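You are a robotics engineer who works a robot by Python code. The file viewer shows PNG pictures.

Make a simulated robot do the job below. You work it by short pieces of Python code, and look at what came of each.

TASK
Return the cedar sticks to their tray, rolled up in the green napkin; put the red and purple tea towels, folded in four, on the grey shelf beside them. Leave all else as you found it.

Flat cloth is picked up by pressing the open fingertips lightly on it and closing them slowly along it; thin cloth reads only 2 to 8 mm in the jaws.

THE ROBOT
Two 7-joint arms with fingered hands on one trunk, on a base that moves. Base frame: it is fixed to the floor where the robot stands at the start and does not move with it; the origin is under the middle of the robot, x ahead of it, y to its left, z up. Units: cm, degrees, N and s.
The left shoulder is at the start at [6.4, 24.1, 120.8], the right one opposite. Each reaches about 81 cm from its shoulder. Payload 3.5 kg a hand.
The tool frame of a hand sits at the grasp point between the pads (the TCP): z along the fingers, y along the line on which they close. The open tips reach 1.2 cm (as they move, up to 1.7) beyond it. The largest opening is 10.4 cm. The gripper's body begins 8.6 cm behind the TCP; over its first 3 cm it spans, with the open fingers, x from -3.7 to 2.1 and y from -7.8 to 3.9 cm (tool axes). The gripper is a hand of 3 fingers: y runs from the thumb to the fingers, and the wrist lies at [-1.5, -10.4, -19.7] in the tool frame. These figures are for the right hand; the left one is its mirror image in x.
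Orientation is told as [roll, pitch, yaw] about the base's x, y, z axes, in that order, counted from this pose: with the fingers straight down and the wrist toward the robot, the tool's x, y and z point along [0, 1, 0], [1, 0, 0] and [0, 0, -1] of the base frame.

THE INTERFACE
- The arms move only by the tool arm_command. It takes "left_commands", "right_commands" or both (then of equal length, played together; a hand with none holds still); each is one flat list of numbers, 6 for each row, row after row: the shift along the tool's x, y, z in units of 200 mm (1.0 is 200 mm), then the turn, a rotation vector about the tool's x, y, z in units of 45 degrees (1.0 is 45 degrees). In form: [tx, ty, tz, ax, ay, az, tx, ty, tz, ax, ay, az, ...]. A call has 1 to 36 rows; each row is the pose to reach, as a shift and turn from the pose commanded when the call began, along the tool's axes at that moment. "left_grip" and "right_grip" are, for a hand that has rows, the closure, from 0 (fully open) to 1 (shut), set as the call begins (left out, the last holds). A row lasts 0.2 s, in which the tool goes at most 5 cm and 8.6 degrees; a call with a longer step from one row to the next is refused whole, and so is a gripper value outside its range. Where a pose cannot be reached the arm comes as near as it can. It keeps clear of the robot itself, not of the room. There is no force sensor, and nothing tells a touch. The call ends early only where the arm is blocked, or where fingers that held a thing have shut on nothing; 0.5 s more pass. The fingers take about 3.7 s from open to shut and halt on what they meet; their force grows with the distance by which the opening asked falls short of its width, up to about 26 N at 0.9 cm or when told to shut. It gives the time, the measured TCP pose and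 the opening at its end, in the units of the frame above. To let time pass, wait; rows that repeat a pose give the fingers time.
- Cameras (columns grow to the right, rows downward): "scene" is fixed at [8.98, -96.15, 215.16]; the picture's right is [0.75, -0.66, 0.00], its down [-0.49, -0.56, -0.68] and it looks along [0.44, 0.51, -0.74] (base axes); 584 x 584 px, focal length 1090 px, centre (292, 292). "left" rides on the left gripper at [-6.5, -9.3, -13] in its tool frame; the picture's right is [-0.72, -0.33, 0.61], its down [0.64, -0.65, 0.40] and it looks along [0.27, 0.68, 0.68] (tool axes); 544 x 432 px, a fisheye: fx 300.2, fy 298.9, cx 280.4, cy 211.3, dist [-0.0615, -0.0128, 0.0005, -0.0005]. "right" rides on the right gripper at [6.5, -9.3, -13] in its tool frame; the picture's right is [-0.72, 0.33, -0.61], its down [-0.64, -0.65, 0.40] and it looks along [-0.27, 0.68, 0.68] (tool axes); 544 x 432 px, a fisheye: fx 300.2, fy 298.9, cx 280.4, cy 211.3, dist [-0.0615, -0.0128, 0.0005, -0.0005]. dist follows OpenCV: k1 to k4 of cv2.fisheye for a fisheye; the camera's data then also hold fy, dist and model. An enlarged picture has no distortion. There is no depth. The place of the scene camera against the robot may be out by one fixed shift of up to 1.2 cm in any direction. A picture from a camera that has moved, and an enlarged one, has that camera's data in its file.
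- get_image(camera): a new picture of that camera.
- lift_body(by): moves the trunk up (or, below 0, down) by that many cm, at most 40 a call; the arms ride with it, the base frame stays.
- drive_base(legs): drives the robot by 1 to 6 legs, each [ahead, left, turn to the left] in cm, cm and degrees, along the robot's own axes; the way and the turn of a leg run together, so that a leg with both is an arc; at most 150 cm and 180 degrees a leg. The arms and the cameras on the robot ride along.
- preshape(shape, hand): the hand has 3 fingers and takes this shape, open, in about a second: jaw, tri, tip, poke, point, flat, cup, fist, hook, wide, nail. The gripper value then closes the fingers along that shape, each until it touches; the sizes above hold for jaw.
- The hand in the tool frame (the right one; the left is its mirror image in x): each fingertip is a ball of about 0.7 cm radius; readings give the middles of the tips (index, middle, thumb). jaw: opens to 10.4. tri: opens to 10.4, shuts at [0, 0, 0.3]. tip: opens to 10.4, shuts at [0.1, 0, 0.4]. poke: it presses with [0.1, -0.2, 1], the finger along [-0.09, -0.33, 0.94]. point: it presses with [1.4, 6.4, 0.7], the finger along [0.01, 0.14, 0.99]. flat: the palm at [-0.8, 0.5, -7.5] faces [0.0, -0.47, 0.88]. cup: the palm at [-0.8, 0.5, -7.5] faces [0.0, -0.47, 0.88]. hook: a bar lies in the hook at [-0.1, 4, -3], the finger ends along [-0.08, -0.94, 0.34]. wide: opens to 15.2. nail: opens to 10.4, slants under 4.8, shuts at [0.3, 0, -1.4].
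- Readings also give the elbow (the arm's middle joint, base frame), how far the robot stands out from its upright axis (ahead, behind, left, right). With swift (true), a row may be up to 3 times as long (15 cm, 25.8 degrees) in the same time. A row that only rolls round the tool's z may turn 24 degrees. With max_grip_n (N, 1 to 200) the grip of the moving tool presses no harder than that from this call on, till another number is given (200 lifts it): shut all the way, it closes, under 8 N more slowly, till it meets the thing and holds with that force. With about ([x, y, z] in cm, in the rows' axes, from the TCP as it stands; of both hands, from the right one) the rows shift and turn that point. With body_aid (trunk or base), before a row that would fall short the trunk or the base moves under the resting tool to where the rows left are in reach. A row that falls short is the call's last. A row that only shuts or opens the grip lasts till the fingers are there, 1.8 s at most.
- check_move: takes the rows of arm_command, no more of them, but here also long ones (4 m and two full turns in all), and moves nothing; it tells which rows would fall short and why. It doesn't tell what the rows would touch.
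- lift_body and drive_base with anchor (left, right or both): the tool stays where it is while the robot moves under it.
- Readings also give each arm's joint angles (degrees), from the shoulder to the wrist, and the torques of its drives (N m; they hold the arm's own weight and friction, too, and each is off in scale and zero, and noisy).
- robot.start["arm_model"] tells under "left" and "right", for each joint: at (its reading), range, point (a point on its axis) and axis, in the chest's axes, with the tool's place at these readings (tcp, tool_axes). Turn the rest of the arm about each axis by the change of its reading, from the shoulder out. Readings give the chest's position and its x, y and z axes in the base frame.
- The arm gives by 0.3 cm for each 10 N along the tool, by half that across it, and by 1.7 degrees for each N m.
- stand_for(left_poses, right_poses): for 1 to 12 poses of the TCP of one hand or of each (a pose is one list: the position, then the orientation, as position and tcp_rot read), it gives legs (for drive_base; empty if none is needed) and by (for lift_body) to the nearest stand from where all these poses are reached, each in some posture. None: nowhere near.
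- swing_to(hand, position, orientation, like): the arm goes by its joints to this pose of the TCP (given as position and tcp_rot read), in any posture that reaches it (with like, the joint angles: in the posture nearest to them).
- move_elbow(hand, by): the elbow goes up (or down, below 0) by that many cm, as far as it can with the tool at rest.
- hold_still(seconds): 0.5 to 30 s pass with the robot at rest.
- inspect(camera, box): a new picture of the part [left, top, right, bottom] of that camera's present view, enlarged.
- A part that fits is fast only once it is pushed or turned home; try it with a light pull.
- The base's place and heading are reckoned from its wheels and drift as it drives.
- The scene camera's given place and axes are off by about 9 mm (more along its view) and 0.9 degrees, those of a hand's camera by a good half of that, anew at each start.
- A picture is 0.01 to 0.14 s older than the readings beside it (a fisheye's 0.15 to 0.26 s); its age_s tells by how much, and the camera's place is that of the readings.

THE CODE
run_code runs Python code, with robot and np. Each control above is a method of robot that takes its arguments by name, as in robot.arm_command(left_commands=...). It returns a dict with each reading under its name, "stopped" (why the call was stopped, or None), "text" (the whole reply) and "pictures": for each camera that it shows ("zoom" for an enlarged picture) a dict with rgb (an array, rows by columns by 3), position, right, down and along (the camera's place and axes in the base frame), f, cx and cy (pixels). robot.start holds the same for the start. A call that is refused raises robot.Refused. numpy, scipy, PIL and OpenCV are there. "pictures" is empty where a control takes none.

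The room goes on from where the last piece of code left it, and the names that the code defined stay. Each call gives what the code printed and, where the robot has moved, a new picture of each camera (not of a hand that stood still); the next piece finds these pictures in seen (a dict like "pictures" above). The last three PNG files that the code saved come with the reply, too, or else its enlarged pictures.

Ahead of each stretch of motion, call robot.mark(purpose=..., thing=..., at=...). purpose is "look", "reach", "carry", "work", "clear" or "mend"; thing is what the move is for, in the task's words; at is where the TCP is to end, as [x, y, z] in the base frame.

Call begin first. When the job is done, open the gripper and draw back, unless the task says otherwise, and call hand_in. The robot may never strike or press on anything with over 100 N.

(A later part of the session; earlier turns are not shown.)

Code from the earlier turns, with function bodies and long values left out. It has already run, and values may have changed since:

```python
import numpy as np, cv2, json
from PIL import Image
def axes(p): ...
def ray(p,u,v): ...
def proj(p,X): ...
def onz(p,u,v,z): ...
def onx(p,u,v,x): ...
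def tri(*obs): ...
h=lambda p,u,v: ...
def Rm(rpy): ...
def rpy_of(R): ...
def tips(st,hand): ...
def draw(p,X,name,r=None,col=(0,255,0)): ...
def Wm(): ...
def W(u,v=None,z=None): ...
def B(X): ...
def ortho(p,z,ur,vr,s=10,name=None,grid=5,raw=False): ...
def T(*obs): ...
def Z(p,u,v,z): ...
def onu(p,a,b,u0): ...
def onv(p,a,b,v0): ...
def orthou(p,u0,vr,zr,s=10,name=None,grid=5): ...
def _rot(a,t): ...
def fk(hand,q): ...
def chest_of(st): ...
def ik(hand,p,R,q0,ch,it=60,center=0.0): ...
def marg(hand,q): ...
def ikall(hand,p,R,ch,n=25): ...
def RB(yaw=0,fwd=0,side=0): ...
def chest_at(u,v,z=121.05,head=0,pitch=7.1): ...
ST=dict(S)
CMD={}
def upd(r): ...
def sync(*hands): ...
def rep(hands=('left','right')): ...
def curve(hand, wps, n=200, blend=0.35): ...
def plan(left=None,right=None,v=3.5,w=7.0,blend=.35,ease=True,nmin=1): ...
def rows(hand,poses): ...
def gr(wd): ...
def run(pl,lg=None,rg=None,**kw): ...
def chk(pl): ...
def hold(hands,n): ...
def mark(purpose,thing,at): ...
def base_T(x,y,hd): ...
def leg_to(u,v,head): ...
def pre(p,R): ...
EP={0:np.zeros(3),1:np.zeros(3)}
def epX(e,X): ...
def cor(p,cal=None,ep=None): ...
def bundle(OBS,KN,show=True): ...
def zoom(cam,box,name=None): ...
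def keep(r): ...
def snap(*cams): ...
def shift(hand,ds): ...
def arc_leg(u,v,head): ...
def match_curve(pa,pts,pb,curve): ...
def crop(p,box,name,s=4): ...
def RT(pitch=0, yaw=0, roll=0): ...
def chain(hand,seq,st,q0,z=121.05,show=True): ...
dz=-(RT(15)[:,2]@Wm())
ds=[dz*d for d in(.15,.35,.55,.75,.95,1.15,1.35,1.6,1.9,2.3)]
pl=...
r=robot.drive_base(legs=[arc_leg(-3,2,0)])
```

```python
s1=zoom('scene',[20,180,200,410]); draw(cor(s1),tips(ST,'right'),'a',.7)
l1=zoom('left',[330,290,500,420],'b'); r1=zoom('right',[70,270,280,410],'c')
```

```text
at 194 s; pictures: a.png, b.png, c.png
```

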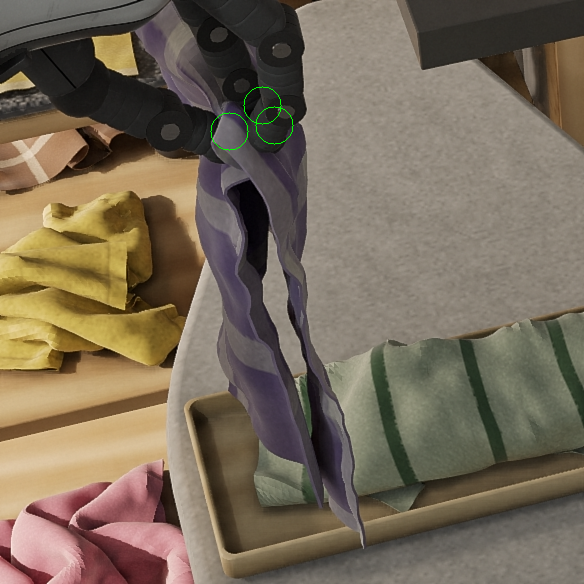

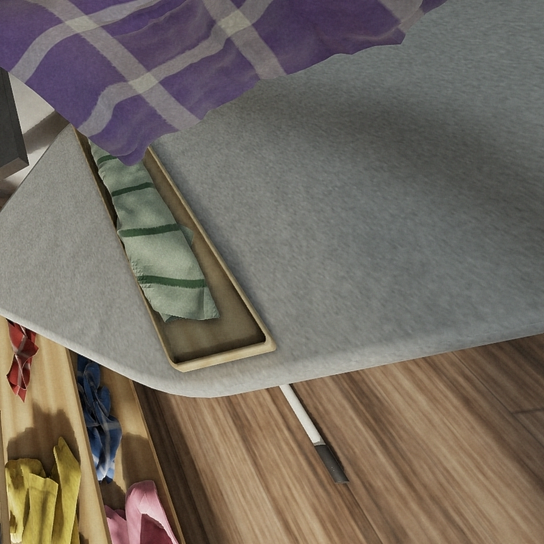

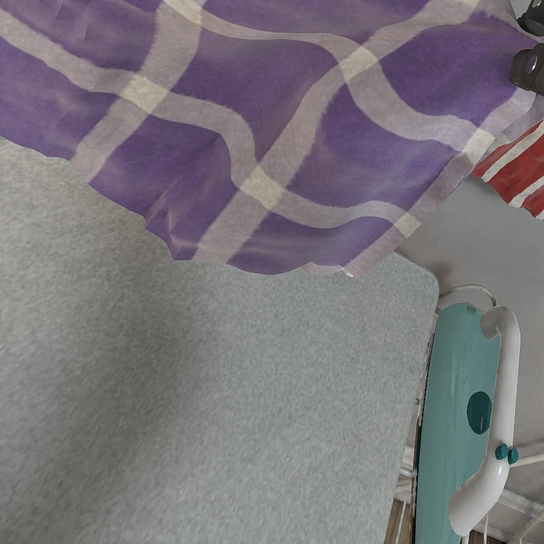

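```python
print('back R',T((s1,363,547),(r1,356,279)),'front R',T((s1,322,508),(r1,346,270)),T((s1,322,508),(r1,308,264)))
print('front L',onu(l1,128,165,52.5),onu(l1,105,153,52.5))
print('tray near corners',Z(l1,275,346,90.1),Z(l1,180,364,90.1),'board edge',[Z(l1,*a,87.5) for a in[(330,372),(450,349),(540,333)]])
pl=plan(left=[((46,12,130),RT(18)),((43,11.5,112),RT(12)),((43.5,11.5,102),RT(10)),((52,11.5,94.5),RT(18)),((64,11.5,91.5),RT(25))],right=[((46,-11,130),RT(18)),((43,-11.5,112),RT(12)),((43.5,-11.5,102),RT(10)),((52,-11.5,94.5),RT(18)),((64,-11.5,91.5),RT(25))],v=3.2,blend=.5); print(len(pl['left'])); chk(pl)
```

```text
back R (array([ 53.63, -13.69, 128.47]), array([0.24, 0.24])) front R (array([ 52.58, -12.37, 130.09]), array([0.47, 0.47])) (array([ 52.83, -10.77, 128.3 ]), array([0.63, 0.63]))
front L [ 52.5   14.5  126.15] [ 52.5   15.05 129.06]
tray near corners [48.95 18.28 90.1 ] [49.3  29.92 90.1 ] board edge [array([47.16, 15.13, 87.5 ]), array([47.05,  4.17, 87.5 ]), array([46.92, -2.62, 87.5 ])]
24
every row is in reach
left fingertips at the last pose, as now bent (base frame): [[63.4, -16.5, 91.3], [64.2, -14.9, 91.4], [62.4, -15.2, 90.9]]
right fingertips at the last pose, as now bent (base frame): [[54.5, -36.3, 91.2], [54.0, -37.9, 91.5], [53.0, -36.2, 90.9]]
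at 194 s; pictures: scene
```

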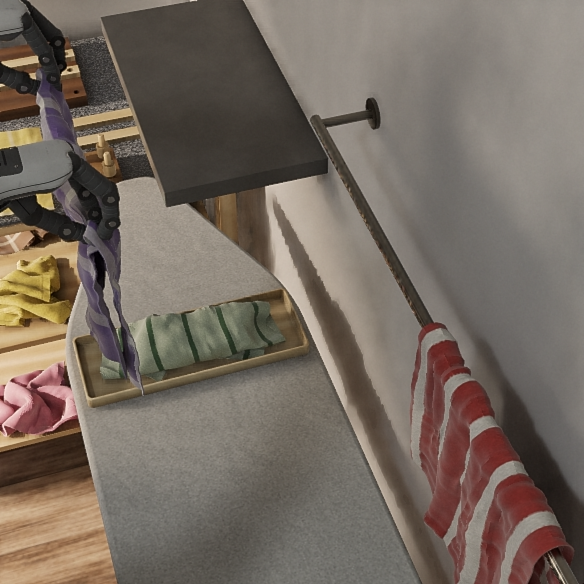

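```python
pl=plan(left=[((46,12,130),RT(18)),((43,11.5,113),RT(12)),((43.8,11.5,102),RT(10)),((52,11.5,94.5),RT(16)),((62.5,11.5,91.3),RT(20))],right=[((46,-11,130),RT(18)),((43,-11.5,113),RT(12)),((43.8,-11.5,102),RT(10)),((52,-11.5,94.5),RT(16)),((62.5,-11.5,91.3),RT(20))],v=3.0,blend=.5)
run(pl); rep()
s1=zoom('scene',[50,370,330,584],'a'); l1=zoom('left',[220,150,544,432],'b'); r1=zoom('right',[0,150,330,432],'c')
```

```text
t 199.1 stopped None base [-1.59, 3.29, -23.9]
left B [62.48 11.5  91.27] err [-0.02 -0.   -0.03] rerr [ 0.1 -0.1 -0.1] w 0.22 q [  92.   22. -110.   86.   22.  -58.   97.] elb [ 33.  35. 117.]
   tips [[62.93, 10.81, 91.07], [63.16, 12.55, 91.07], [61.75, 11.52, 90.69]] tq [12.4, 0.53, 7.37, 0.56, -1.05, -0.07, 0.17]
right B [ 62.46 -11.58  91.22] err [-0.04 -0.08 -0.08] rerr [ 0.  -0.1  0. ] w 0.06 q [ 83.  31. -97.  89.  18. -58.  86.] elb [ 30. -35. 114.]
   tips [[62.97, -11.0, 90.82], [63.19, -12.63, 91.23], [61.56, -11.6, 90.69]] tq [16.35, 0.67, 6.53, 0.94, -0.71, 0.32, 0.13]
at 200 s; pictures: scene, right, left, a.png, b.png, c.png
```

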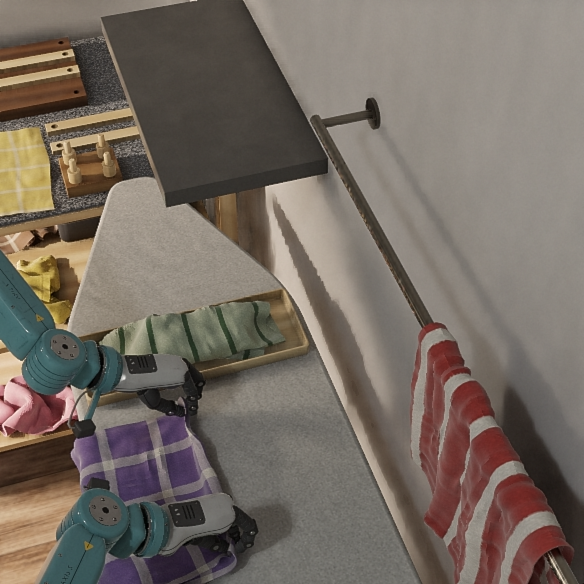

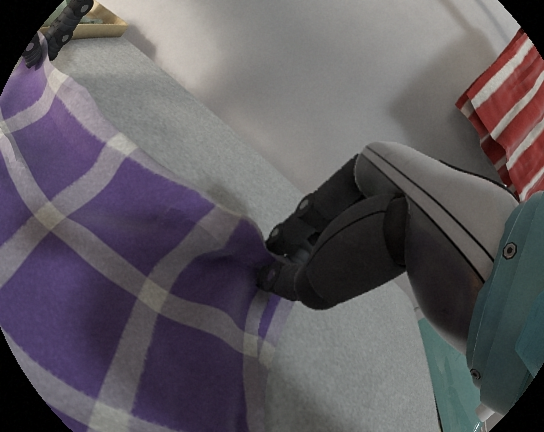

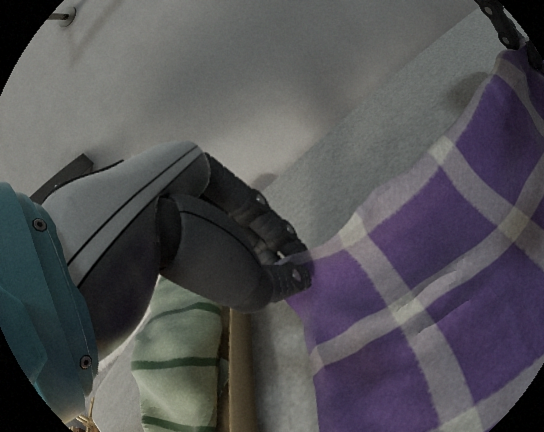

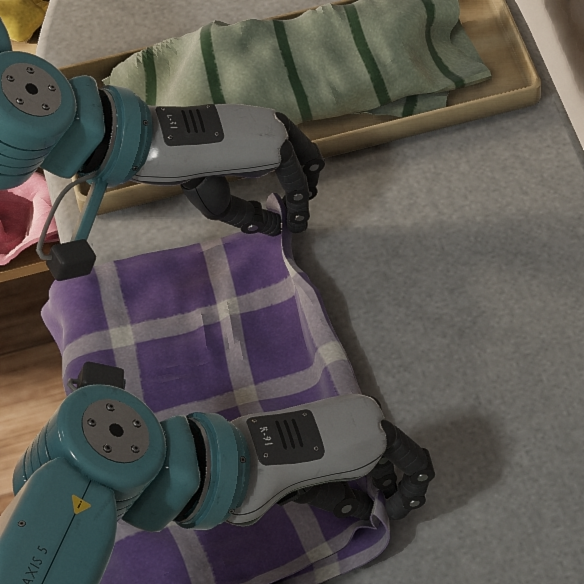

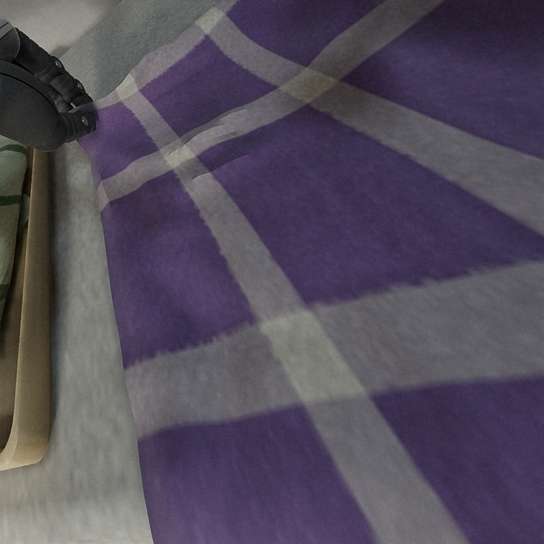

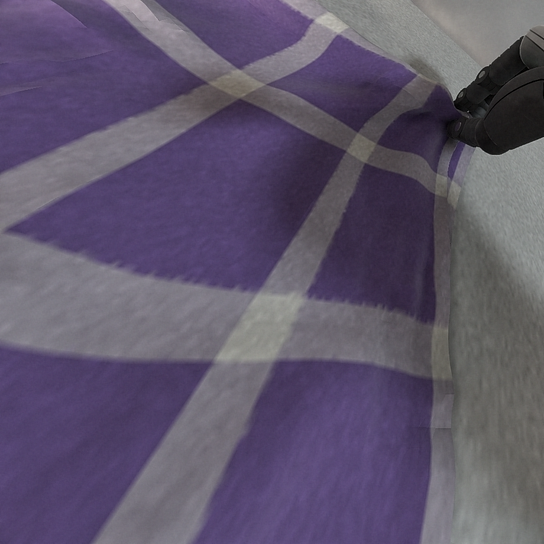

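```python
mark('reach','purple tea towel',(45.8,11.3,87.6))
pl=plan(right=[((61.5,-12,96),RT(24)),((47,-9,99),RT(50,3)),((38,0,93),RT(73,10)),((37.5,10,87.5),RT(90,12))],v=3.2,w=8,blend=.45)
pl['right']=[CMD['right']]*3+pl['right']
t=robot.check_move(right_commands=rows('right',pl['right']))['text']; print(len(pl['right']),t)
if 'every row' in t:
    run({'right':pl['right'][:6]},rg=2.8); run({'right':pl['right'][6:]},rg=6.5); rep()
    s1=zoom('scene',[0,370,260,584],'a'); r1=zoom('right',[130,90,400,400],'b')
```

```text
18 every row is in reach
right fingertips at the last pose, as now bent (base frame): [[38.9, -5.7, 87.9], [38.4, -7.3, 88.2], [38.5, -6.2, 86.5]]
t 206.6 stopped None base [-1.59, 3.29, -23.9]
left B [62.46 11.46 91.29] err [-0.04 -0.04 -0.01] rerr [-0.  -0.1 -0.1] w 0.22 q [  92.   22. -110.   86.   22.  -58.   98.] elb [ 33.  35. 117.]
   tips [[62.92, 10.77, 91.09], [63.15, 12.51, 91.09], [61.74, 11.48, 90.71]] tq [13.13, 0.98, 7.08, 0.31, -0.98, -0.1, 0.15]
right B [37.38  9.93 87.48] err [-0.12 -0.07 -0.02] rerr [-0.1  0.  -0.1] w 6.38 q [  33.   -2. -103.   60.  -98.  -98.  122.] elb [ 16. -18.  93.]
   tips [[37.72, 10.55, 91.44], [37.97, 8.93, 91.48], [37.72, 10.03, 83.41]] tq [8.07, -4.55, 1.68, 3.06, -0.5, -0.19, 0.06]
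at 207 s; pictures: scene, right, a.png, b.png
```

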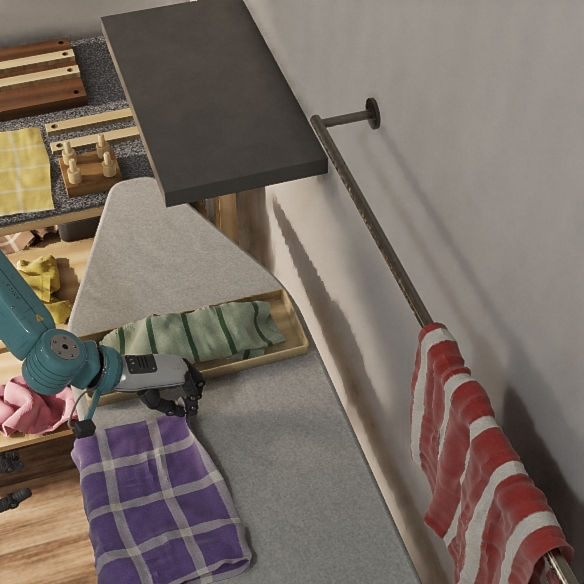

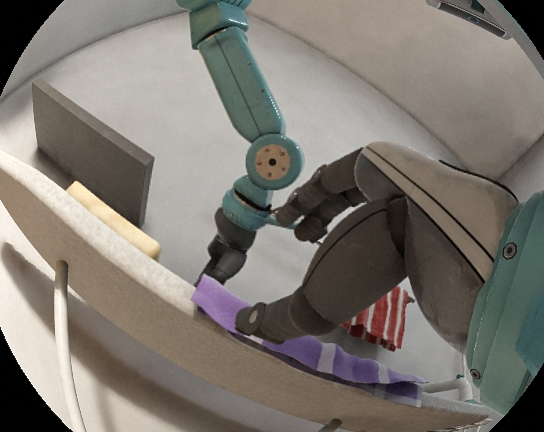

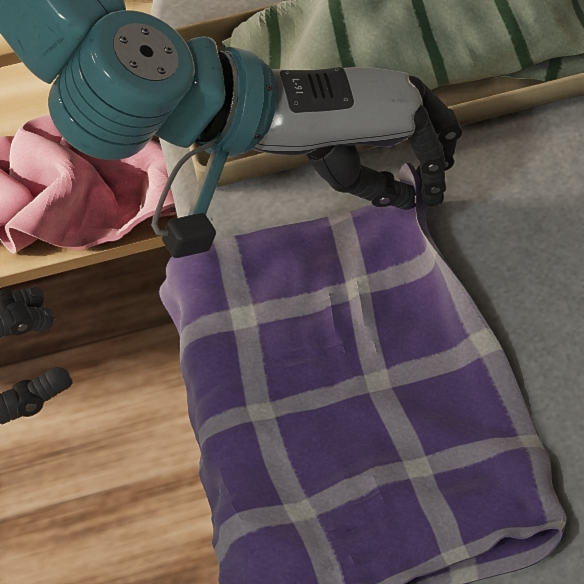

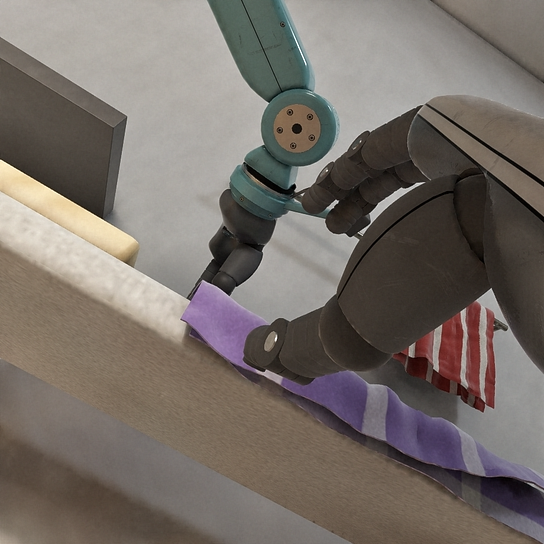

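```python
rep(['left','right'])
```

```text
t 206.6 stopped None base [-1.59, 3.29, -23.9]
left B [62.46 11.46 91.29] err [-0.04 -0.04 -0.01] rerr [-0.  -0.1 -0.1] w 0.22 q [  92.   22. -110.   86.   22.  -58.   98.] elb [ 33.  35. 117.]
   tips [[62.92, 10.77, 91.09], [63.15, 12.51, 91.09], [61.74, 11.48, 90.71]] tq [13.13, 0.98, 7.08, 0.31, -0.98, -0.1, 0.15]
right B [37.38  9.93 87.48] err [-0.12 -0.07 -0.02] rerr [-0.1  0.  -0.1] w 6.38 q [  33.   -2. -103.   60.  -98.  -98.  122.] elb [ 16. -18.  93.]
   tips [[37.72, 10.55, 91.44], [37.97, 8.93, 91.48], [37.72, 10.03, 83.41]] tq [8.07, -4.55, 1.68, 3.06, -0.5, -0.19, 0.06]
at 207 s; pictures: none, as the robot has not moved
```

```python
P=snap()
Image.fromarray(P['scene']['rgb']).resize((1168,1168),Image.LANCZOS).save('a.png')
Image.fromarray(P['right']['rgb']).resize((1088,864),Image.LANCZOS).save('b.png')
Image.fromarray(P['left']['rgb']).resize((1088,864),Image.LANCZOS).save('c.png')
```

```text
at 207 s; pictures: a.png, b.png, c.png
```

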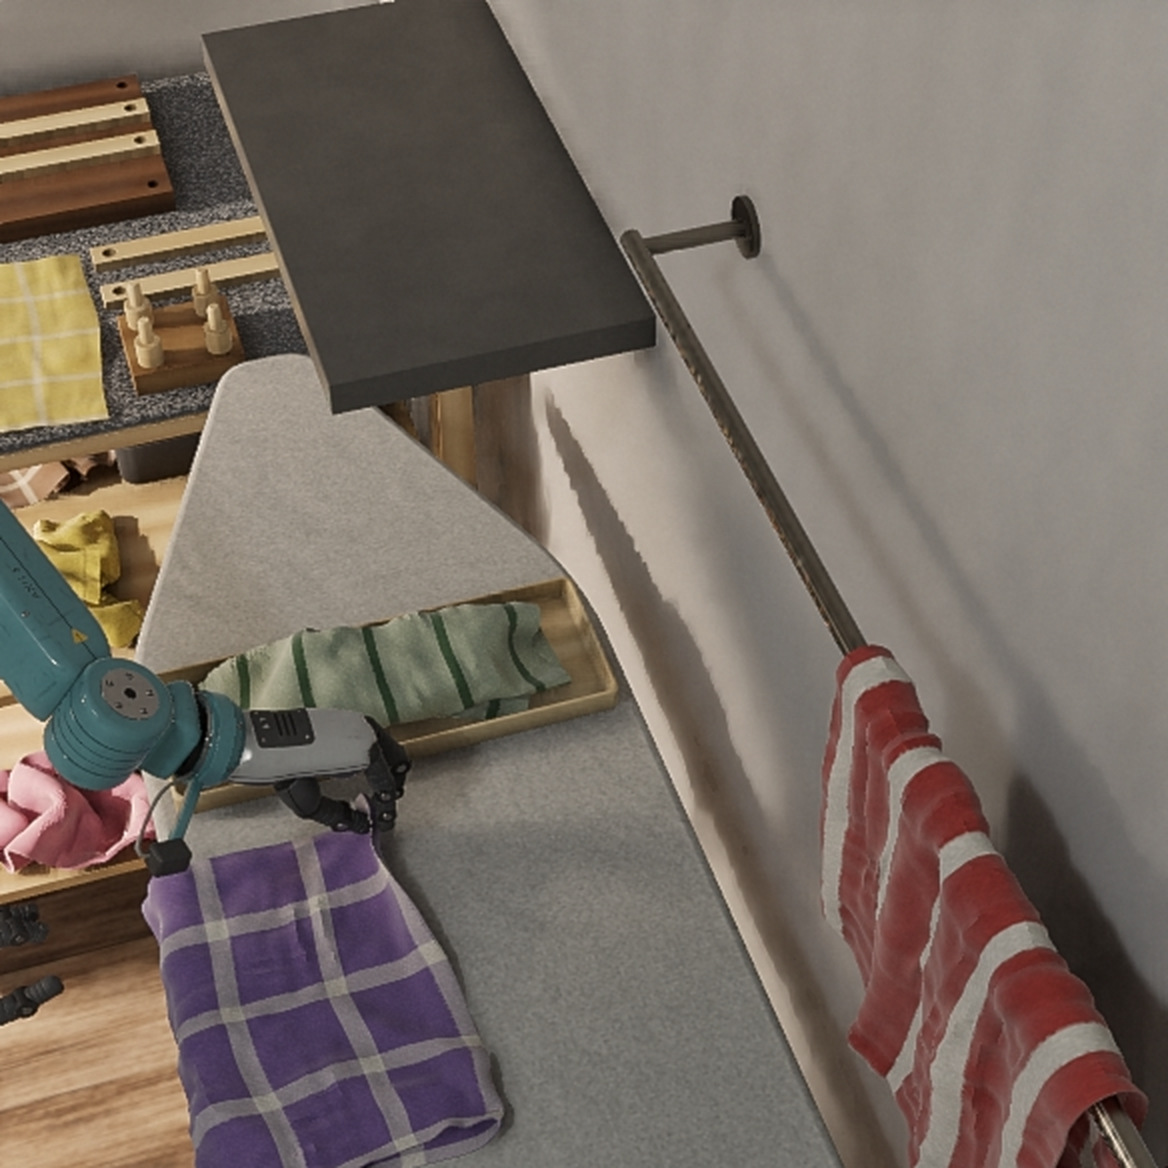

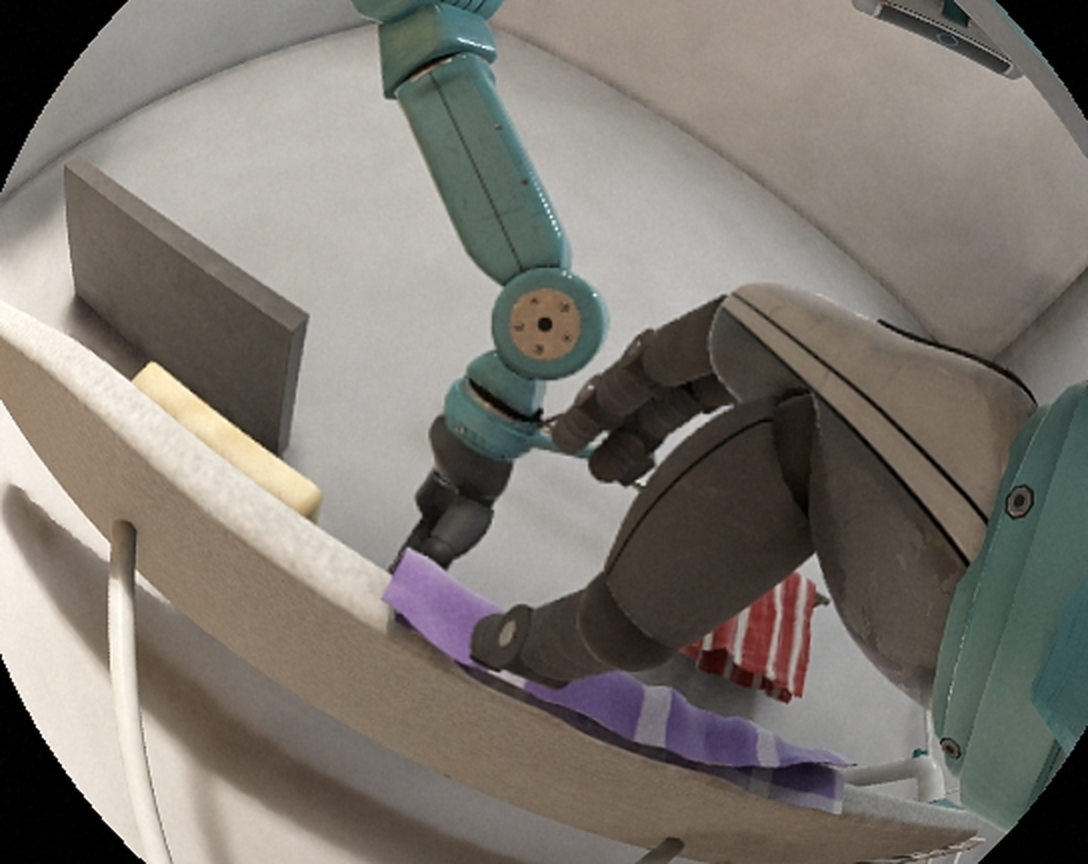

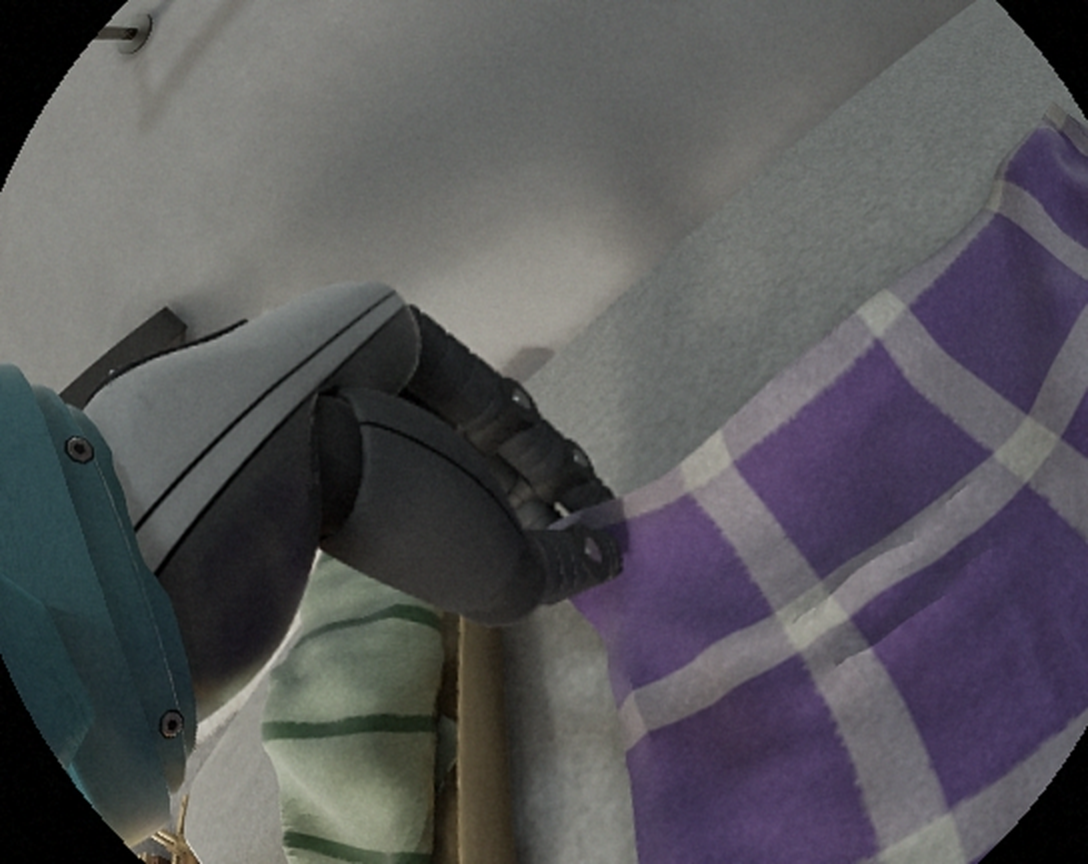

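```python
r1=zoom('right',[160,250,280,370],'a')
s1=zoom('scene',[50,410,130,490],'b')
print(r1['rgb'].shape,s1['rgb'].shape)
print(B(cor(r1)['position']))
```

```text
(544, 544, 3) (584, 584, 3)
[22.78 13.64 77.65]
at 207 s; pictures: a.png, b.png
```

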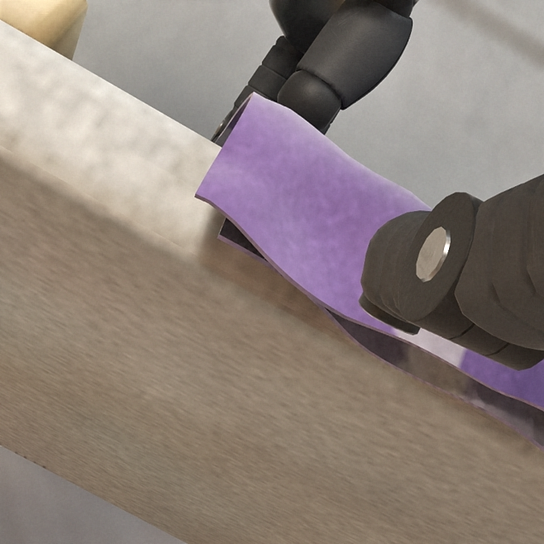

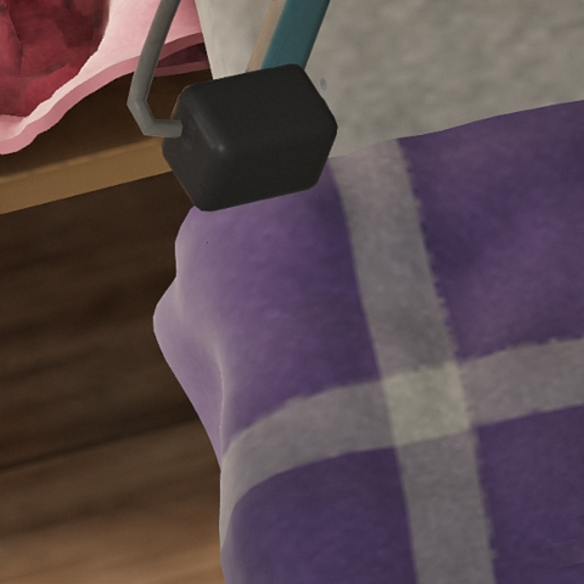

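```python
print(T((r1,196,195),(s1,154,320)))
print(T((r1,252,93),(s1,180,225)))
for nm,px in [('topcorner',(196,195)),('lowcorner',(218,237)),('shoulder',(252,93)),('hem top',(265,260)),('hem top2',(330,310)),('hemlow',(380,360)),('board bottom edge',(100,215)),('board top edge',(100,70))]:
    print(nm,[onu(r1,*px,u).round(1).tolist() for u in (44,45,46,47,48)])
for px in [(154,320),(175,270),(177,235),(195,208),(220,470),(225,580),(210,80)]:
    print(px,[Z(s1,*px,z).round(1).tolist() for z in (84,85,86,87,88,89)])
```

```text
(array([44.52, 13.2 , 85.41]), array([0.04, 0.04]))
(array([45.43, 13.27, 88.27]), array([0.04, 0.04]))
topcorner [[44.0, 13.2, 85.2], [45.0, 13.1, 85.6], [46.0, 13.1, 85.9], [47.0, 13.1, 86.3], [48.0, 13.1, 86.6]]
lowcorner [[44.0, 12.4, 84.7], [45.0, 12.3, 85.1], [46.0, 12.3, 85.4], [47.0, 12.2, 85.7], [48.0, 12.1, 86.1]]
shoulder [[44.0, 13.3, 87.6], [45.0, 13.3, 88.1], [46.0, 13.3, 88.6], [47.0, 13.3, 89.0], [48.0, 13.3, 89.5]]
hem top [[44.0, 11.3, 84.8], [45.0, 11.2, 85.1], [46.0, 11.1, 85.5], [47.0, 11.0, 85.8], [48.0, 10.9, 86.1]]
hem top2 [[44.0, 9.7, 84.6], [45.0, 9.6, 84.9], [46.0, 9.4, 85.2], [47.0, 9.2, 85.6], [48.0, 9.0, 85.9]]
hemlow [[44.0, 8.4, 84.2], [45.0, 8.2, 84.5], [46.0, 7.9, 84.8], [47.0, 7.7, 85.2], [48.0, 7.4, 85.5]]
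board bottom edge [[44.0, 14.5, 84.0], [45.0, 14.5, 84.3], [46.0, 14.6, 84.6], [47.0, 14.6, 84.9], [48.0, 14.7, 85.2]]
board top edge [[44.0, 16.1, 86.4], [45.0, 16.3, 86.8], [46.0, 16.4, 87.2], [47.0, 16.5, 87.6], [48.0, 16.6, 88.0]]
(154, 320) [[44.5, 14.3, 84.0], [44.5, 13.6, 85.0], [44.5, 12.8, 86.0], [44.5, 12.1, 87.0], [44.5, 11.3, 88.0], [44.6, 10.6, 89.0]]
(175, 270) [[45.1, 15.4, 84.0], [45.1, 14.6, 85.0], [45.1, 13.9, 86.0], [45.1, 13.1, 87.0], [45.2, 12.4, 88.0], [45.2, 11.6, 89.0]]
(177, 235) [[45.3, 16.2, 84.0], [45.3, 15.5, 85.0], [45.3, 14.7, 86.0], [45.3, 14.0, 87.0], [45.3, 13.2, 88.0], [45.4, 12.4, 89.0]]
(195, 208) [[45.8, 16.8, 84.0], [45.8, 16.0, 85.0], [45.8, 15.3, 86.0], [45.8, 14.5, 87.0], [45.8, 13.7, 88.0], [45.8, 13.0, 89.0]]
(220, 470) [[45.1, 10.3, 84.0], [45.1, 9.6, 85.0], [45.1, 8.9, 86.0], [45.1, 8.2, 87.0], [45.1, 7.5, 88.0], [45.1, 6.8, 89.0]]
(225, 580) [[44.7, 7.7, 84.0], [44.7, 7.0, 85.0], [44.7, 6.4, 86.0], [44.7, 5.7, 87.0], [44.7, 5.0, 88.0], [44.8, 4.3, 89.0]]
(210, 80) [[46.7, 19.9, 84.0], [46.7, 19.1, 85.0], [46.7, 18.3, 86.0], [46.7, 17.5, 87.0], [46.7, 16.7, 88.0], [46.7, 16.0, 89.0]]
at 207 s; pictures: none, as the robot has not moved
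```

```python
print([ (j['range']) for j in robot.start['arm_model']['right']['joints']] if 'joints' in robot.start['arm_model']['right'] else robot.start['arm_model']['right'])
st=(-2.8,2.3,0)
for p in (90,95,100,105):
    chain('right',[(f'p{p}',(45.6,11.1,87.6),RT(p,12))],st,ST['right_joint angles'])
```

```text
{'at': [160.14, 57.5, -89.0, 77.78, -80.52, 115.18, -157.4], 'range': [[-66.0, 170.0], [-23.0, 147.0], [-147.0, 147.0], [2.0, 144.0], [-164.0, 164.0], [-115.0, 115.0], [-172.0, 172.0]], 'point': [[2.0, -17.35, 0.0], [2.0, -24.05, 0.0], [3.65, -31.68, 4.57], [8.28, -47.95, 17.54], [11.32, -47.55, 26.38], [17.05, -40.99, 43.19], [20.88, -40.99, 39.25]], 'axis': [[0.0, -1.0, 0.0], [0.9405, 0.0, -0.3397], [0.1825, -0.8434, 0.5053], [-0.9454, -0.0094, 0.3257], [0.3025, 0.3465, 0.8879], [-0.2752, 0.9237, -0.2667], [0.6972, 0.0007, -0.7169]], 'slides': [False, False, False, False, False, False, False], 'tcp': [29.88, -39.46, 24.93], 'tool_axes': [[0.0003, 1.0, 0.0013], [0.9921, -0.0005, 0.1253], [0.1253, 0.0013, -0.9921]]}
  r p90      [  34.  -10.  -87.   40. -107.  -88.  137.] m 13 e 0.0 elb [ 17. -14.  95.] wr [27.  6. 77.]
  r p95      [  35.  -20.  -89.   18. -107.  -96.  149.] m 3 e 0.0 elb [16. -9. 97.] wr [28.  6. 75.]
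  r p100     [  35.  -16.  -91.   22. -108.  -99.  147.] m 7 e 1.8 elb [ 17. -11.  96.] wr [28.  4. 75.]
  r p105     [  36.  -15.  -92.   22. -109. -102.  147.] m 8 e 3.4 elb [ 17. -11.  96.] wr [28.  3. 74.]
at 207 s; pictures: none, as the robot has not moved
```

```python
mark('reach','purple tea towel',(45.6,11.1,87.6))
pl=plan(right=[((45.6,11.1,87.6),RT(90,12))],v=2.5)
chk(pl)
run(pl); rep(['right'])
r2=zoom('right',[170,220,310,360],'a')
s2=zoom('scene',[50,410,130,490],'b')
```

```text
every row is in reach
right fingertips at the last pose, as now bent (base frame): [[46.7, -7.9, 91.5], [46.3, -9.6, 91.6], [46.4, -8.5, 83.6]]
t 208.0 stopped None base [-1.59, 3.29, -23.9]
right B [45.57 11.05 87.57] err [-0.03 -0.05 -0.03] rerr [ 0. -0. -0.] w 6.38 q [  36.  -10.  -92.   41. -101.  -90.  136.] elb [ 18. -14.  95.]
   tips [[45.91, 11.67, 91.53], [46.17, 10.04, 91.57], [45.91, 11.15, 83.5]] tq [9.11, -5.08, 1.63, 2.9, -0.42, -0.41, 0.1]
at 208 s; pictures: scene, right, a.png, b.png
```

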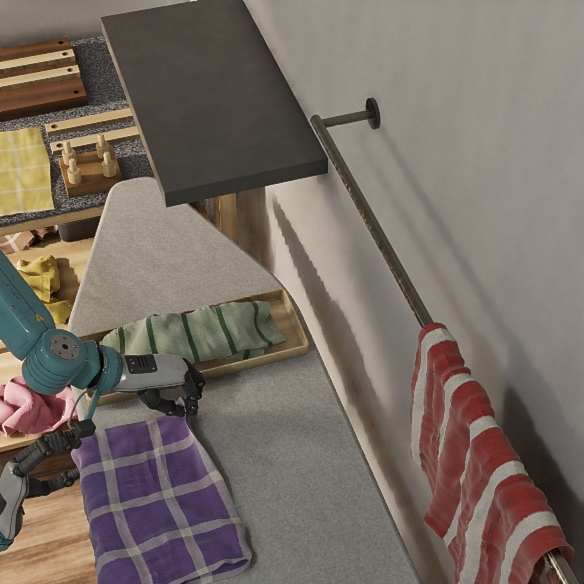

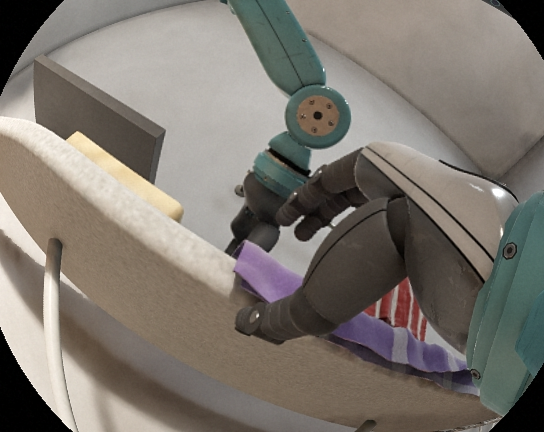

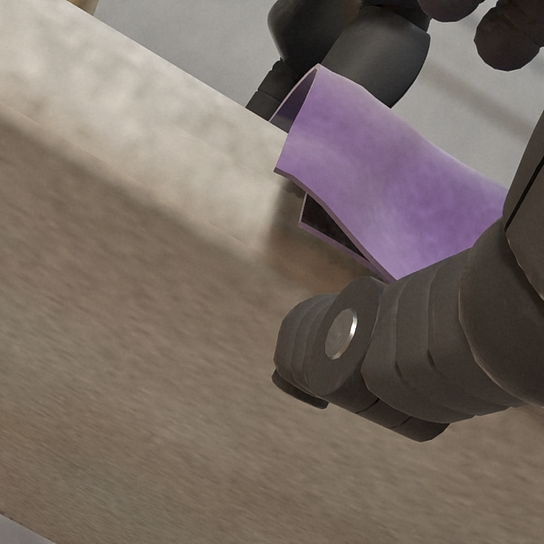

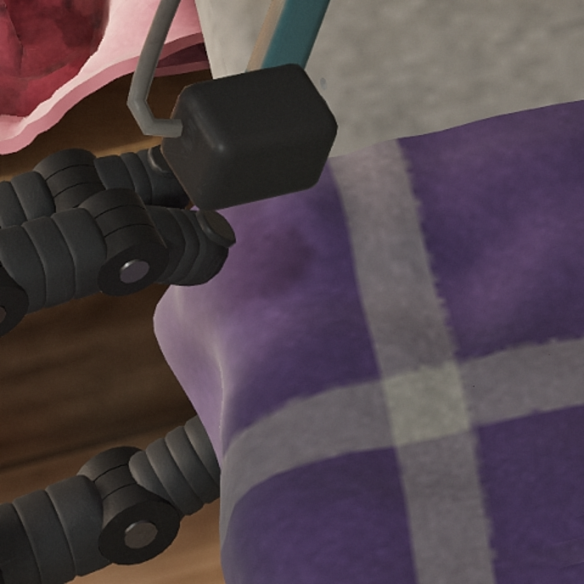

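```python
print('top',T((r1,196,195),(r2,275,170)), T((r1,196,195),(r2,275,170),(s1,154,320)))
print('low',T((r1,218,237),(r2,299,226)))
print('shoulder',T((r1,252,93),(r2,317,65)))
```

```text
top (array([46.  , 13.16, 85.93]), array([0.03, 0.03])) (array([44.55, 13.27, 85.3 ]), array([0.14, 0.15, 0.07]))
low (array([46.75, 12.23, 85.65]), array([0.02, 0.02]))
shoulder (array([47.38, 13.29, 89.22]), array([0.03, 0.03]))
at 208 s; pictures: none, as the robot has not moved
```

```python
pl={'right':shift('right',[(0.05,0,0),(0.1,0,0.05),(0.1,0,0.1),(0.0,0,0.15),(-0.2,0,0.2),(-0.4,0,0.25),(-0.5,0,0.3)])}
run(pl,rg=3.0,max_grip_n=10); rep(['right'])
r3=zoom('right',[170,200,310,340],'a')
s3=zoom('scene',[50,410,130,490],'b')
```

```text
t 210.6 stopped None base [-1.59, 3.29, -23.9]
right B [45.02 11.08 87.85] err [-0.08 -0.02 -0.05] rerr [ 0.1 -0.  -0.1] w 3.06 q [  35.   -8.  -92.   44. -102.  -90.  134.] elb [ 18. -15.  95.]
   tips [[45.3, 11.75, 90.06], [45.64, 10.09, 90.07], [45.37, 11.11, 85.54]] tq [8.71, -5.03, 1.6, 2.8, -0.55, -0.44, 0.09]
at 211 s; pictures: scene, right, a.png, b.png
```

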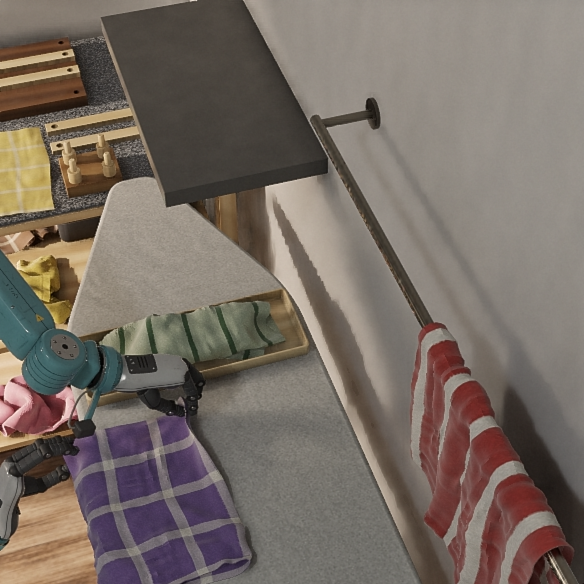

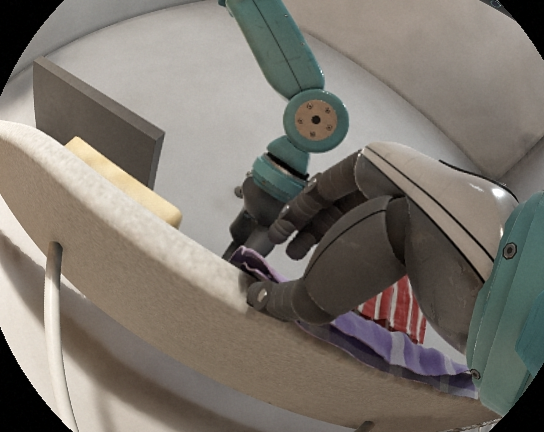

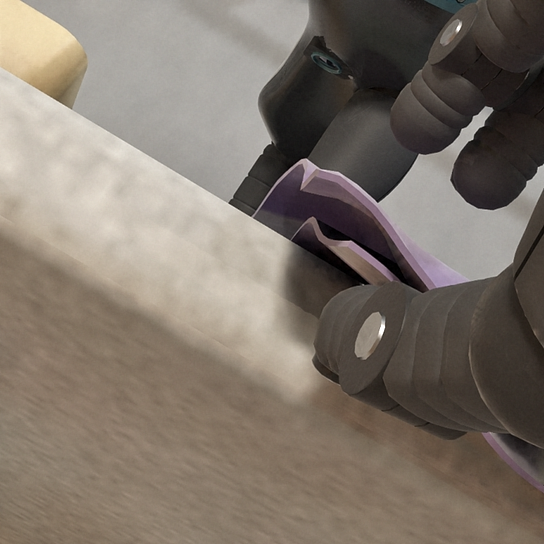

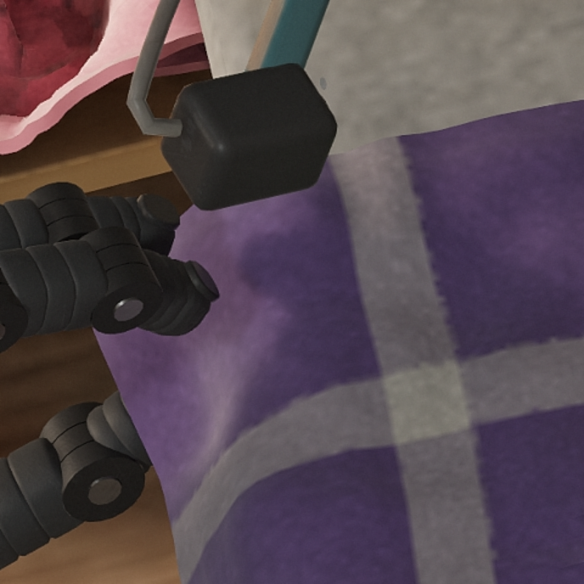

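```python
pl={'right':shift('right',[(0.0,0.05,0.1),(0.05,0.1,0.2),(0.1,0.1,0.3),(0.1,0.1,0.4),(0.1,0.1,0.45),(0.1,0.1,0.45),(0.1,0.1,0.45)])}
run(pl,rg=0,max_grip_n=10); rep(['right'])
r4=zoom('right',[180,190,320,330],'a')
s4=zoom('scene',[30,400,130,500],'b')
```

```text
t 212.5 stopped None base [-1.59, 3.29, -23.9]
right B [45.12 11.14 88.33] err [-0.08 -0.06 -0.02] rerr [ 0.  -0.1 -0.1] w 0.0 q [  36.   -8.  -92.   46. -101.  -89.  132.] elb [ 18. -15.  95.]
   tips [[45.38, 11.82, 88.63], [45.92, 10.2, 88.71], [45.42, 11.21, 87.3]] tq [8.69, -6.02, 1.71, 2.69, -0.48, -0.33, 0.1]
at 213 s; pictures: scene, right, a.png, b.png
```

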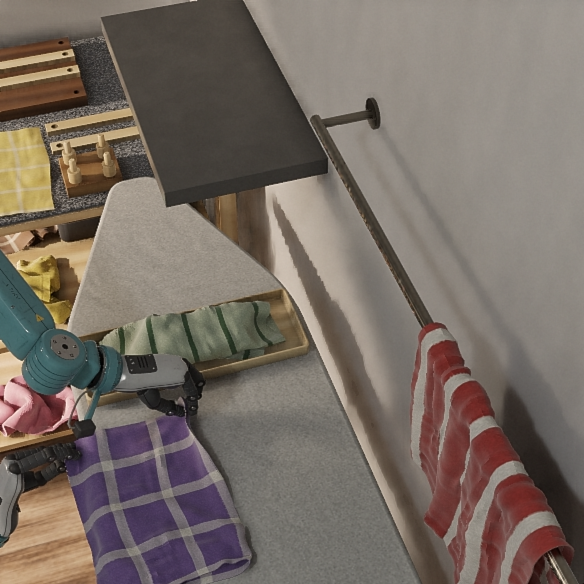

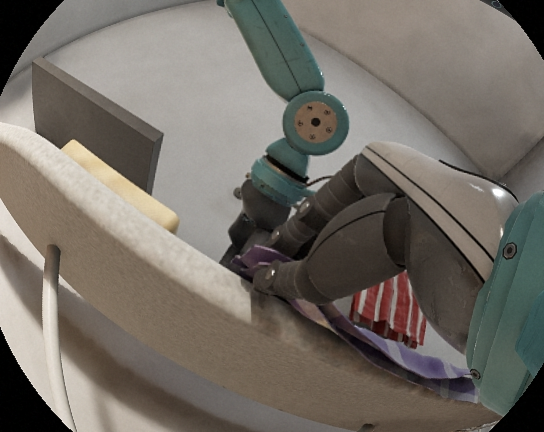

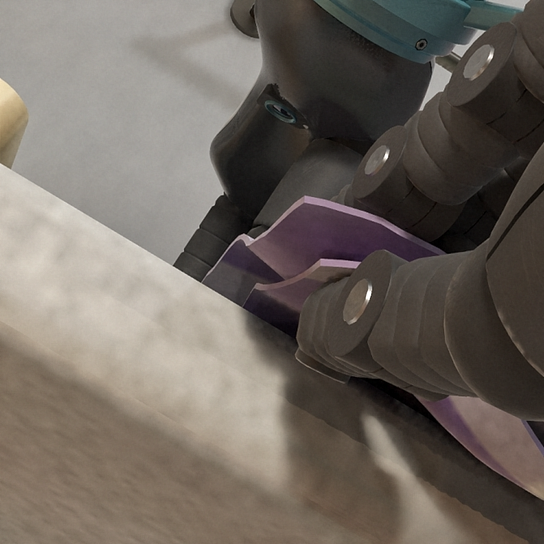

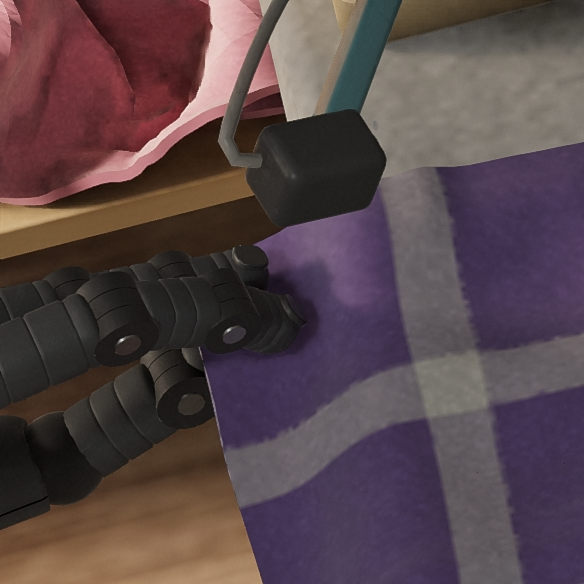

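```python
print(ST['text'][-900:])
st0=(-2.8,2.3,0)
qL=chain('left',[('l1',(63,11.5,103),RT(24)),('l2',(62.5,12,118),RT(28)),('l3',(61,14,143),RT(30))],st0,ST['left_joint angles'])
qR=chain('right',[('l1',(44.6,11.3,102),RT(86,15)),('l2',(44,12,118),RT(83,18)),('l3',(42.5,14,143),RT(80,20))],st0,ST['right_joint angles'])
for z in (121.05,128):
    st1=(21.5,43,4); print('z',z)
    chain('left',[('top',(87,65,140),RT(30)),('mid',(87,49,128),RT(30)),('mid2',(87,52,122),RT(30)),('end',(87,64,115),RT(30))],st1,qL[-1],z=z)
    chain('right',[('top',(68.6,65,140),RT(80,20)),('mid',(68.6,49,128),RT(80,20)),('mid2',(68.6,52,122),RT(78,20)),('end',(68.6,64,115.5),RT(75,20))],st1,qR[-1],z=z)
```

```text
[[-0.69, 0.36, 0.34], [1.05, 0.58, 0.42], [0.03, -0.88, 0.3]]
left_joint angles: [91.8, 22.5, -110.2, 86.1, 22.2, -57.9, 97.5]
left_joint torques: [12.94, 0.45, 6.96, 0.31, -1.0, -0.13, 0.13]
left_elbow: [44.0, 18.8, 117.0]
right_position: [45.75, -8.18, 88.33]
right_tcp_rot: [-76.1, -89.9, 64.0]
right_gripper_width: 0.0
right_shape: jaw
right_fingertips: [[0.62, 0.3, 0.39], [-1.08, 0.38, 0.59], [0.01, -1.03, 0.31]]
right_joint angles: [35.7, -7.6, -92.3, 46.3, -101.3, -89.2, 132.5]
right_joint torques: [8.69, -6.02, 1.71, 2.69, -0.48, -0.33, 0.1]
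right_elbow: [10.1, -21.2, 94.7]
right joints allow a turn about the tool's z of: [0.0, -250.0]
trunk travel left (down, up): [-30.3, 45.1]
robot x, y, heading: [-1.59, 3.29, -23.9]
stands out: [69.0, 24.0, 40.0, 30.0]
chest position: [2.52, 1.08, 120.93]
chest axes: [[0.9061, -0.4043, -0.1246], [0.4075, 0.9132, 0.0], [0.1138, -0.0508, 0.9922]]
  l l1       [ 81.  26. -76.  93.  20. -72.  70.] m 43 e 0.0 elb [ 31.  37. 114.] wr [ 45.  13. 117.]
  l l2       [101.  27. -77.  95.  35. -78.  67.] m 37 e 0.0 elb [ 32.  38. 123.] wr [ 44.  14. 131.]
  l l3       [129.  16. -70.  62.  56. -81.  43.] m 34 e 0.0 elb [ 28.  32. 137.] wr [ 42.  16. 155.]
  r l1       [ 34.   7. -78.  93. -97. -66. 103.] m 30 e 0.0 elb [ 18. -22.  94.] wr [25.  5. 93.]
  r l2       [ 44.   3. -69. 117. -66. -60.  68.] m 26 e 0.0 elb [ 22. -21.  97.] wr [ 25.   4. 110.]
  r l3       [103.  -2. -63. 113. -12. -88.  67.] m 21 e 0.0 elb [ 33. -18. 125.] wr [ 23.   5. 136.]
z 121.05
  l top      [122.  24. -66.  64.  57. -75.  33.] m 40 e 0.0 elb [ 51.  79. 134.] wr [ 68.  67. 152.]
  l mid      [114.  12. -77.  76.  44. -76.  62.] m 35 e 0.0 elb [ 54.  73. 130.] wr [ 68.  51. 140.]
  l mid2     [106.  19. -77.  87.  37. -75.  65.] m 40 e 0.0 elb [ 55.  77. 126.] wr [ 68.  54. 134.]
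  l end      [ 91.  38. -70.  98.  32. -66.  58.] m 46 e 0.0 elb [ 50.  86. 119.] wr [ 68.  66. 127.]
  r top      [106. -12. -74.  95. -17. -87.  77.] m 11 e 0.0 elb [ 57.  30. 126.] wr [ 49.  56. 133.]
  r mid      [ 59.   8. -58. 132. -39. -73.  51.] m 12 e 0.0 elb [ 54.  19. 103.] wr [ 49.  40. 121.]
  r mid2     [ 49.   5. -62. 127. -49. -67.  55.] m 17 e 0.0 elb [51. 21. 99.] wr [ 49.  43. 116.]
  r end      [ 53. -10. -75. 100. -60. -71.  71.] m 13 e 0.0 elb [ 50.  29. 101.] wr [ 49.  55. 111.]
z 128
  l top      [114.  31. -69.  79.  53. -72.  43.] m 43 e 0.0 elb [ 51.  82. 137.] wr [ 68.  67. 152.]
  l mid      [105.  14. -78.  84.  36. -76.  67.] m 37 e 0.0 elb [ 55.  74. 133.] wr [ 68.  51. 140.]
  l mid2     [ 95.  20. -76.  91.  27. -75.  68.] m 40 e 0.0 elb [ 55.  77. 128.] wr [ 68.  54. 134.]
  l end      [ 79.  38. -67.  99.  22. -63.  60.] m 45 e 0.0 elb [ 49.  86. 121.] wr [ 68.  66. 127.]
  r top      [ 88. -13. -73.  99. -33. -84.  71.] m 10 e 0.0 elb [ 57.  31. 124.] wr [ 49.  56. 133.]
  r mid      [ 46.  11. -61. 131. -52. -63.  58.] m 13 e 0.0 elb [ 49.  17. 105.] wr [ 49.  40. 121.]
  r mid2     [ 38.   8. -64. 123. -63. -58.  65.] m 21 e 0.0 elb [ 46.  19. 102.] wr [ 49.  43. 116.]
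  r end      [ 44.  -8. -77.  93. -72. -65.  80.] m 15 e 0.0 elb [ 47.  28. 104.] wr [ 49.  55. 111.]
at 213 s; pictures: none, as the robot has not moved
```

```python
rep()
mark('carry','purple tea towel',(42.6,14,143))
pl=plan(left=[((63,11.5,103),RT(24)),((62.5,12,118),RT(28)),((61,14,143),RT(30))],
        right=[((44.8,11.3,101.5),RT(86,15)),((44.2,12,118),RT(83,18)),((42.7,14,143),RT(80,20))],v=3.0)
for (a,_),(b,_) in zip(pl['left'],pl['right']): print(B(a).round(1),B(b).round(1),round(np.linalg.norm(a-b),1))
chk(pl)
```

```text
t 212.5 stopped None base [-1.59, 3.29, -23.9]
left B [62.46 11.48 91.28] err [-0.04 -0.02 -0.02] rerr [-0.  -0.1 -0.1] w 0.22 q [  92.   22. -110.   86.   22.  -58.   98.] elb [ 33.  35. 117.]
   tips [[62.92, 10.79, 91.08], [63.15, 12.53, 91.08], [61.74, 11.51, 90.7]] tq [12.94, 0.45, 6.96, 0.31, -1.0, -0.13, 0.13]
right B [45.12 11.14 88.33] err [-0.08 -0.06 -0.02] rerr [ 0.  -0.1 -0.1] w 0.0 q [  36.   -8.  -92.   46. -101.  -89.  132.] elb [ 18. -15.  95.]
   tips [[45.38, 11.82, 88.63], [45.92, 10.2, 88.71], [45.42, 11.21, 87.3]] tq [8.69, -6.02, 1.71, 2.69, -0.48, -0.33, 0.1]
[62.6 11.5 92.6] [45.2 11.2 89.9] 17.6
[62.7 11.5 95.2] [45.1 11.2 92.8] 17.8
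[62.8 11.5 97.9] [45.  11.3 95.7] 17.9
[ 62.9  11.5 100.5] [44.9 11.3 98.6] 18.1
[ 62.9  11.5 103.1] [ 44.8  11.3 101.6] 18.2
[ 62.9  11.6 105.7] [ 44.7  11.4 104.5] 18.2
[ 62.8  11.7 108.4] [ 44.6  11.6 107.4] 18.3
[ 62.7  11.8 111. ] [ 44.5  11.7 110.3] 18.3
[ 62.6  11.9 113.7] [ 44.4  11.8 113.2] 18.3
[ 62.5  12.  116.5] [ 44.2  12.  116.2] 18.3
[ 62.4  12.2 119.3] [ 44.1  12.1 119.2] 18.3
[ 62.2  12.4 122.1] [ 43.9  12.3 122.1] 18.3
[ 62.1  12.6 125. ] [ 43.8  12.6 125. ] 18.3
[ 61.9  12.8 127.9] [ 43.6  12.8 127.9] 18.3
[ 61.7  13.  130.9] [ 43.4  13.  130.9] 18.3
[ 61.6  13.3 133.8] [ 43.3  13.3 133.8] 18.3
[ 61.4  13.5 136.6] [ 43.1  13.5 136.6] 18.3
[ 61.2  13.7 139.6] [ 42.9  13.7 139.6] 18.3
[ 61.1  13.9 141.9] [ 42.8  13.9 141.9] 18.3
[ 61.  14. 143.] [ 42.7  14.  143. ] 18.3
every row is in reach
left fingertips at the last pose, as now bent (base frame): [[61.7, -12.9, 142.8], [62.6, -11.4, 142.9], [60.8, -11.8, 142.3]]
right fingertips at the last pose, as now bent (base frame): [[45.2, -4.1, 143.2], [45.2, -5.8, 143.3], [44.9, -4.6, 141.8]]
at 213 s; pictures: scene
```

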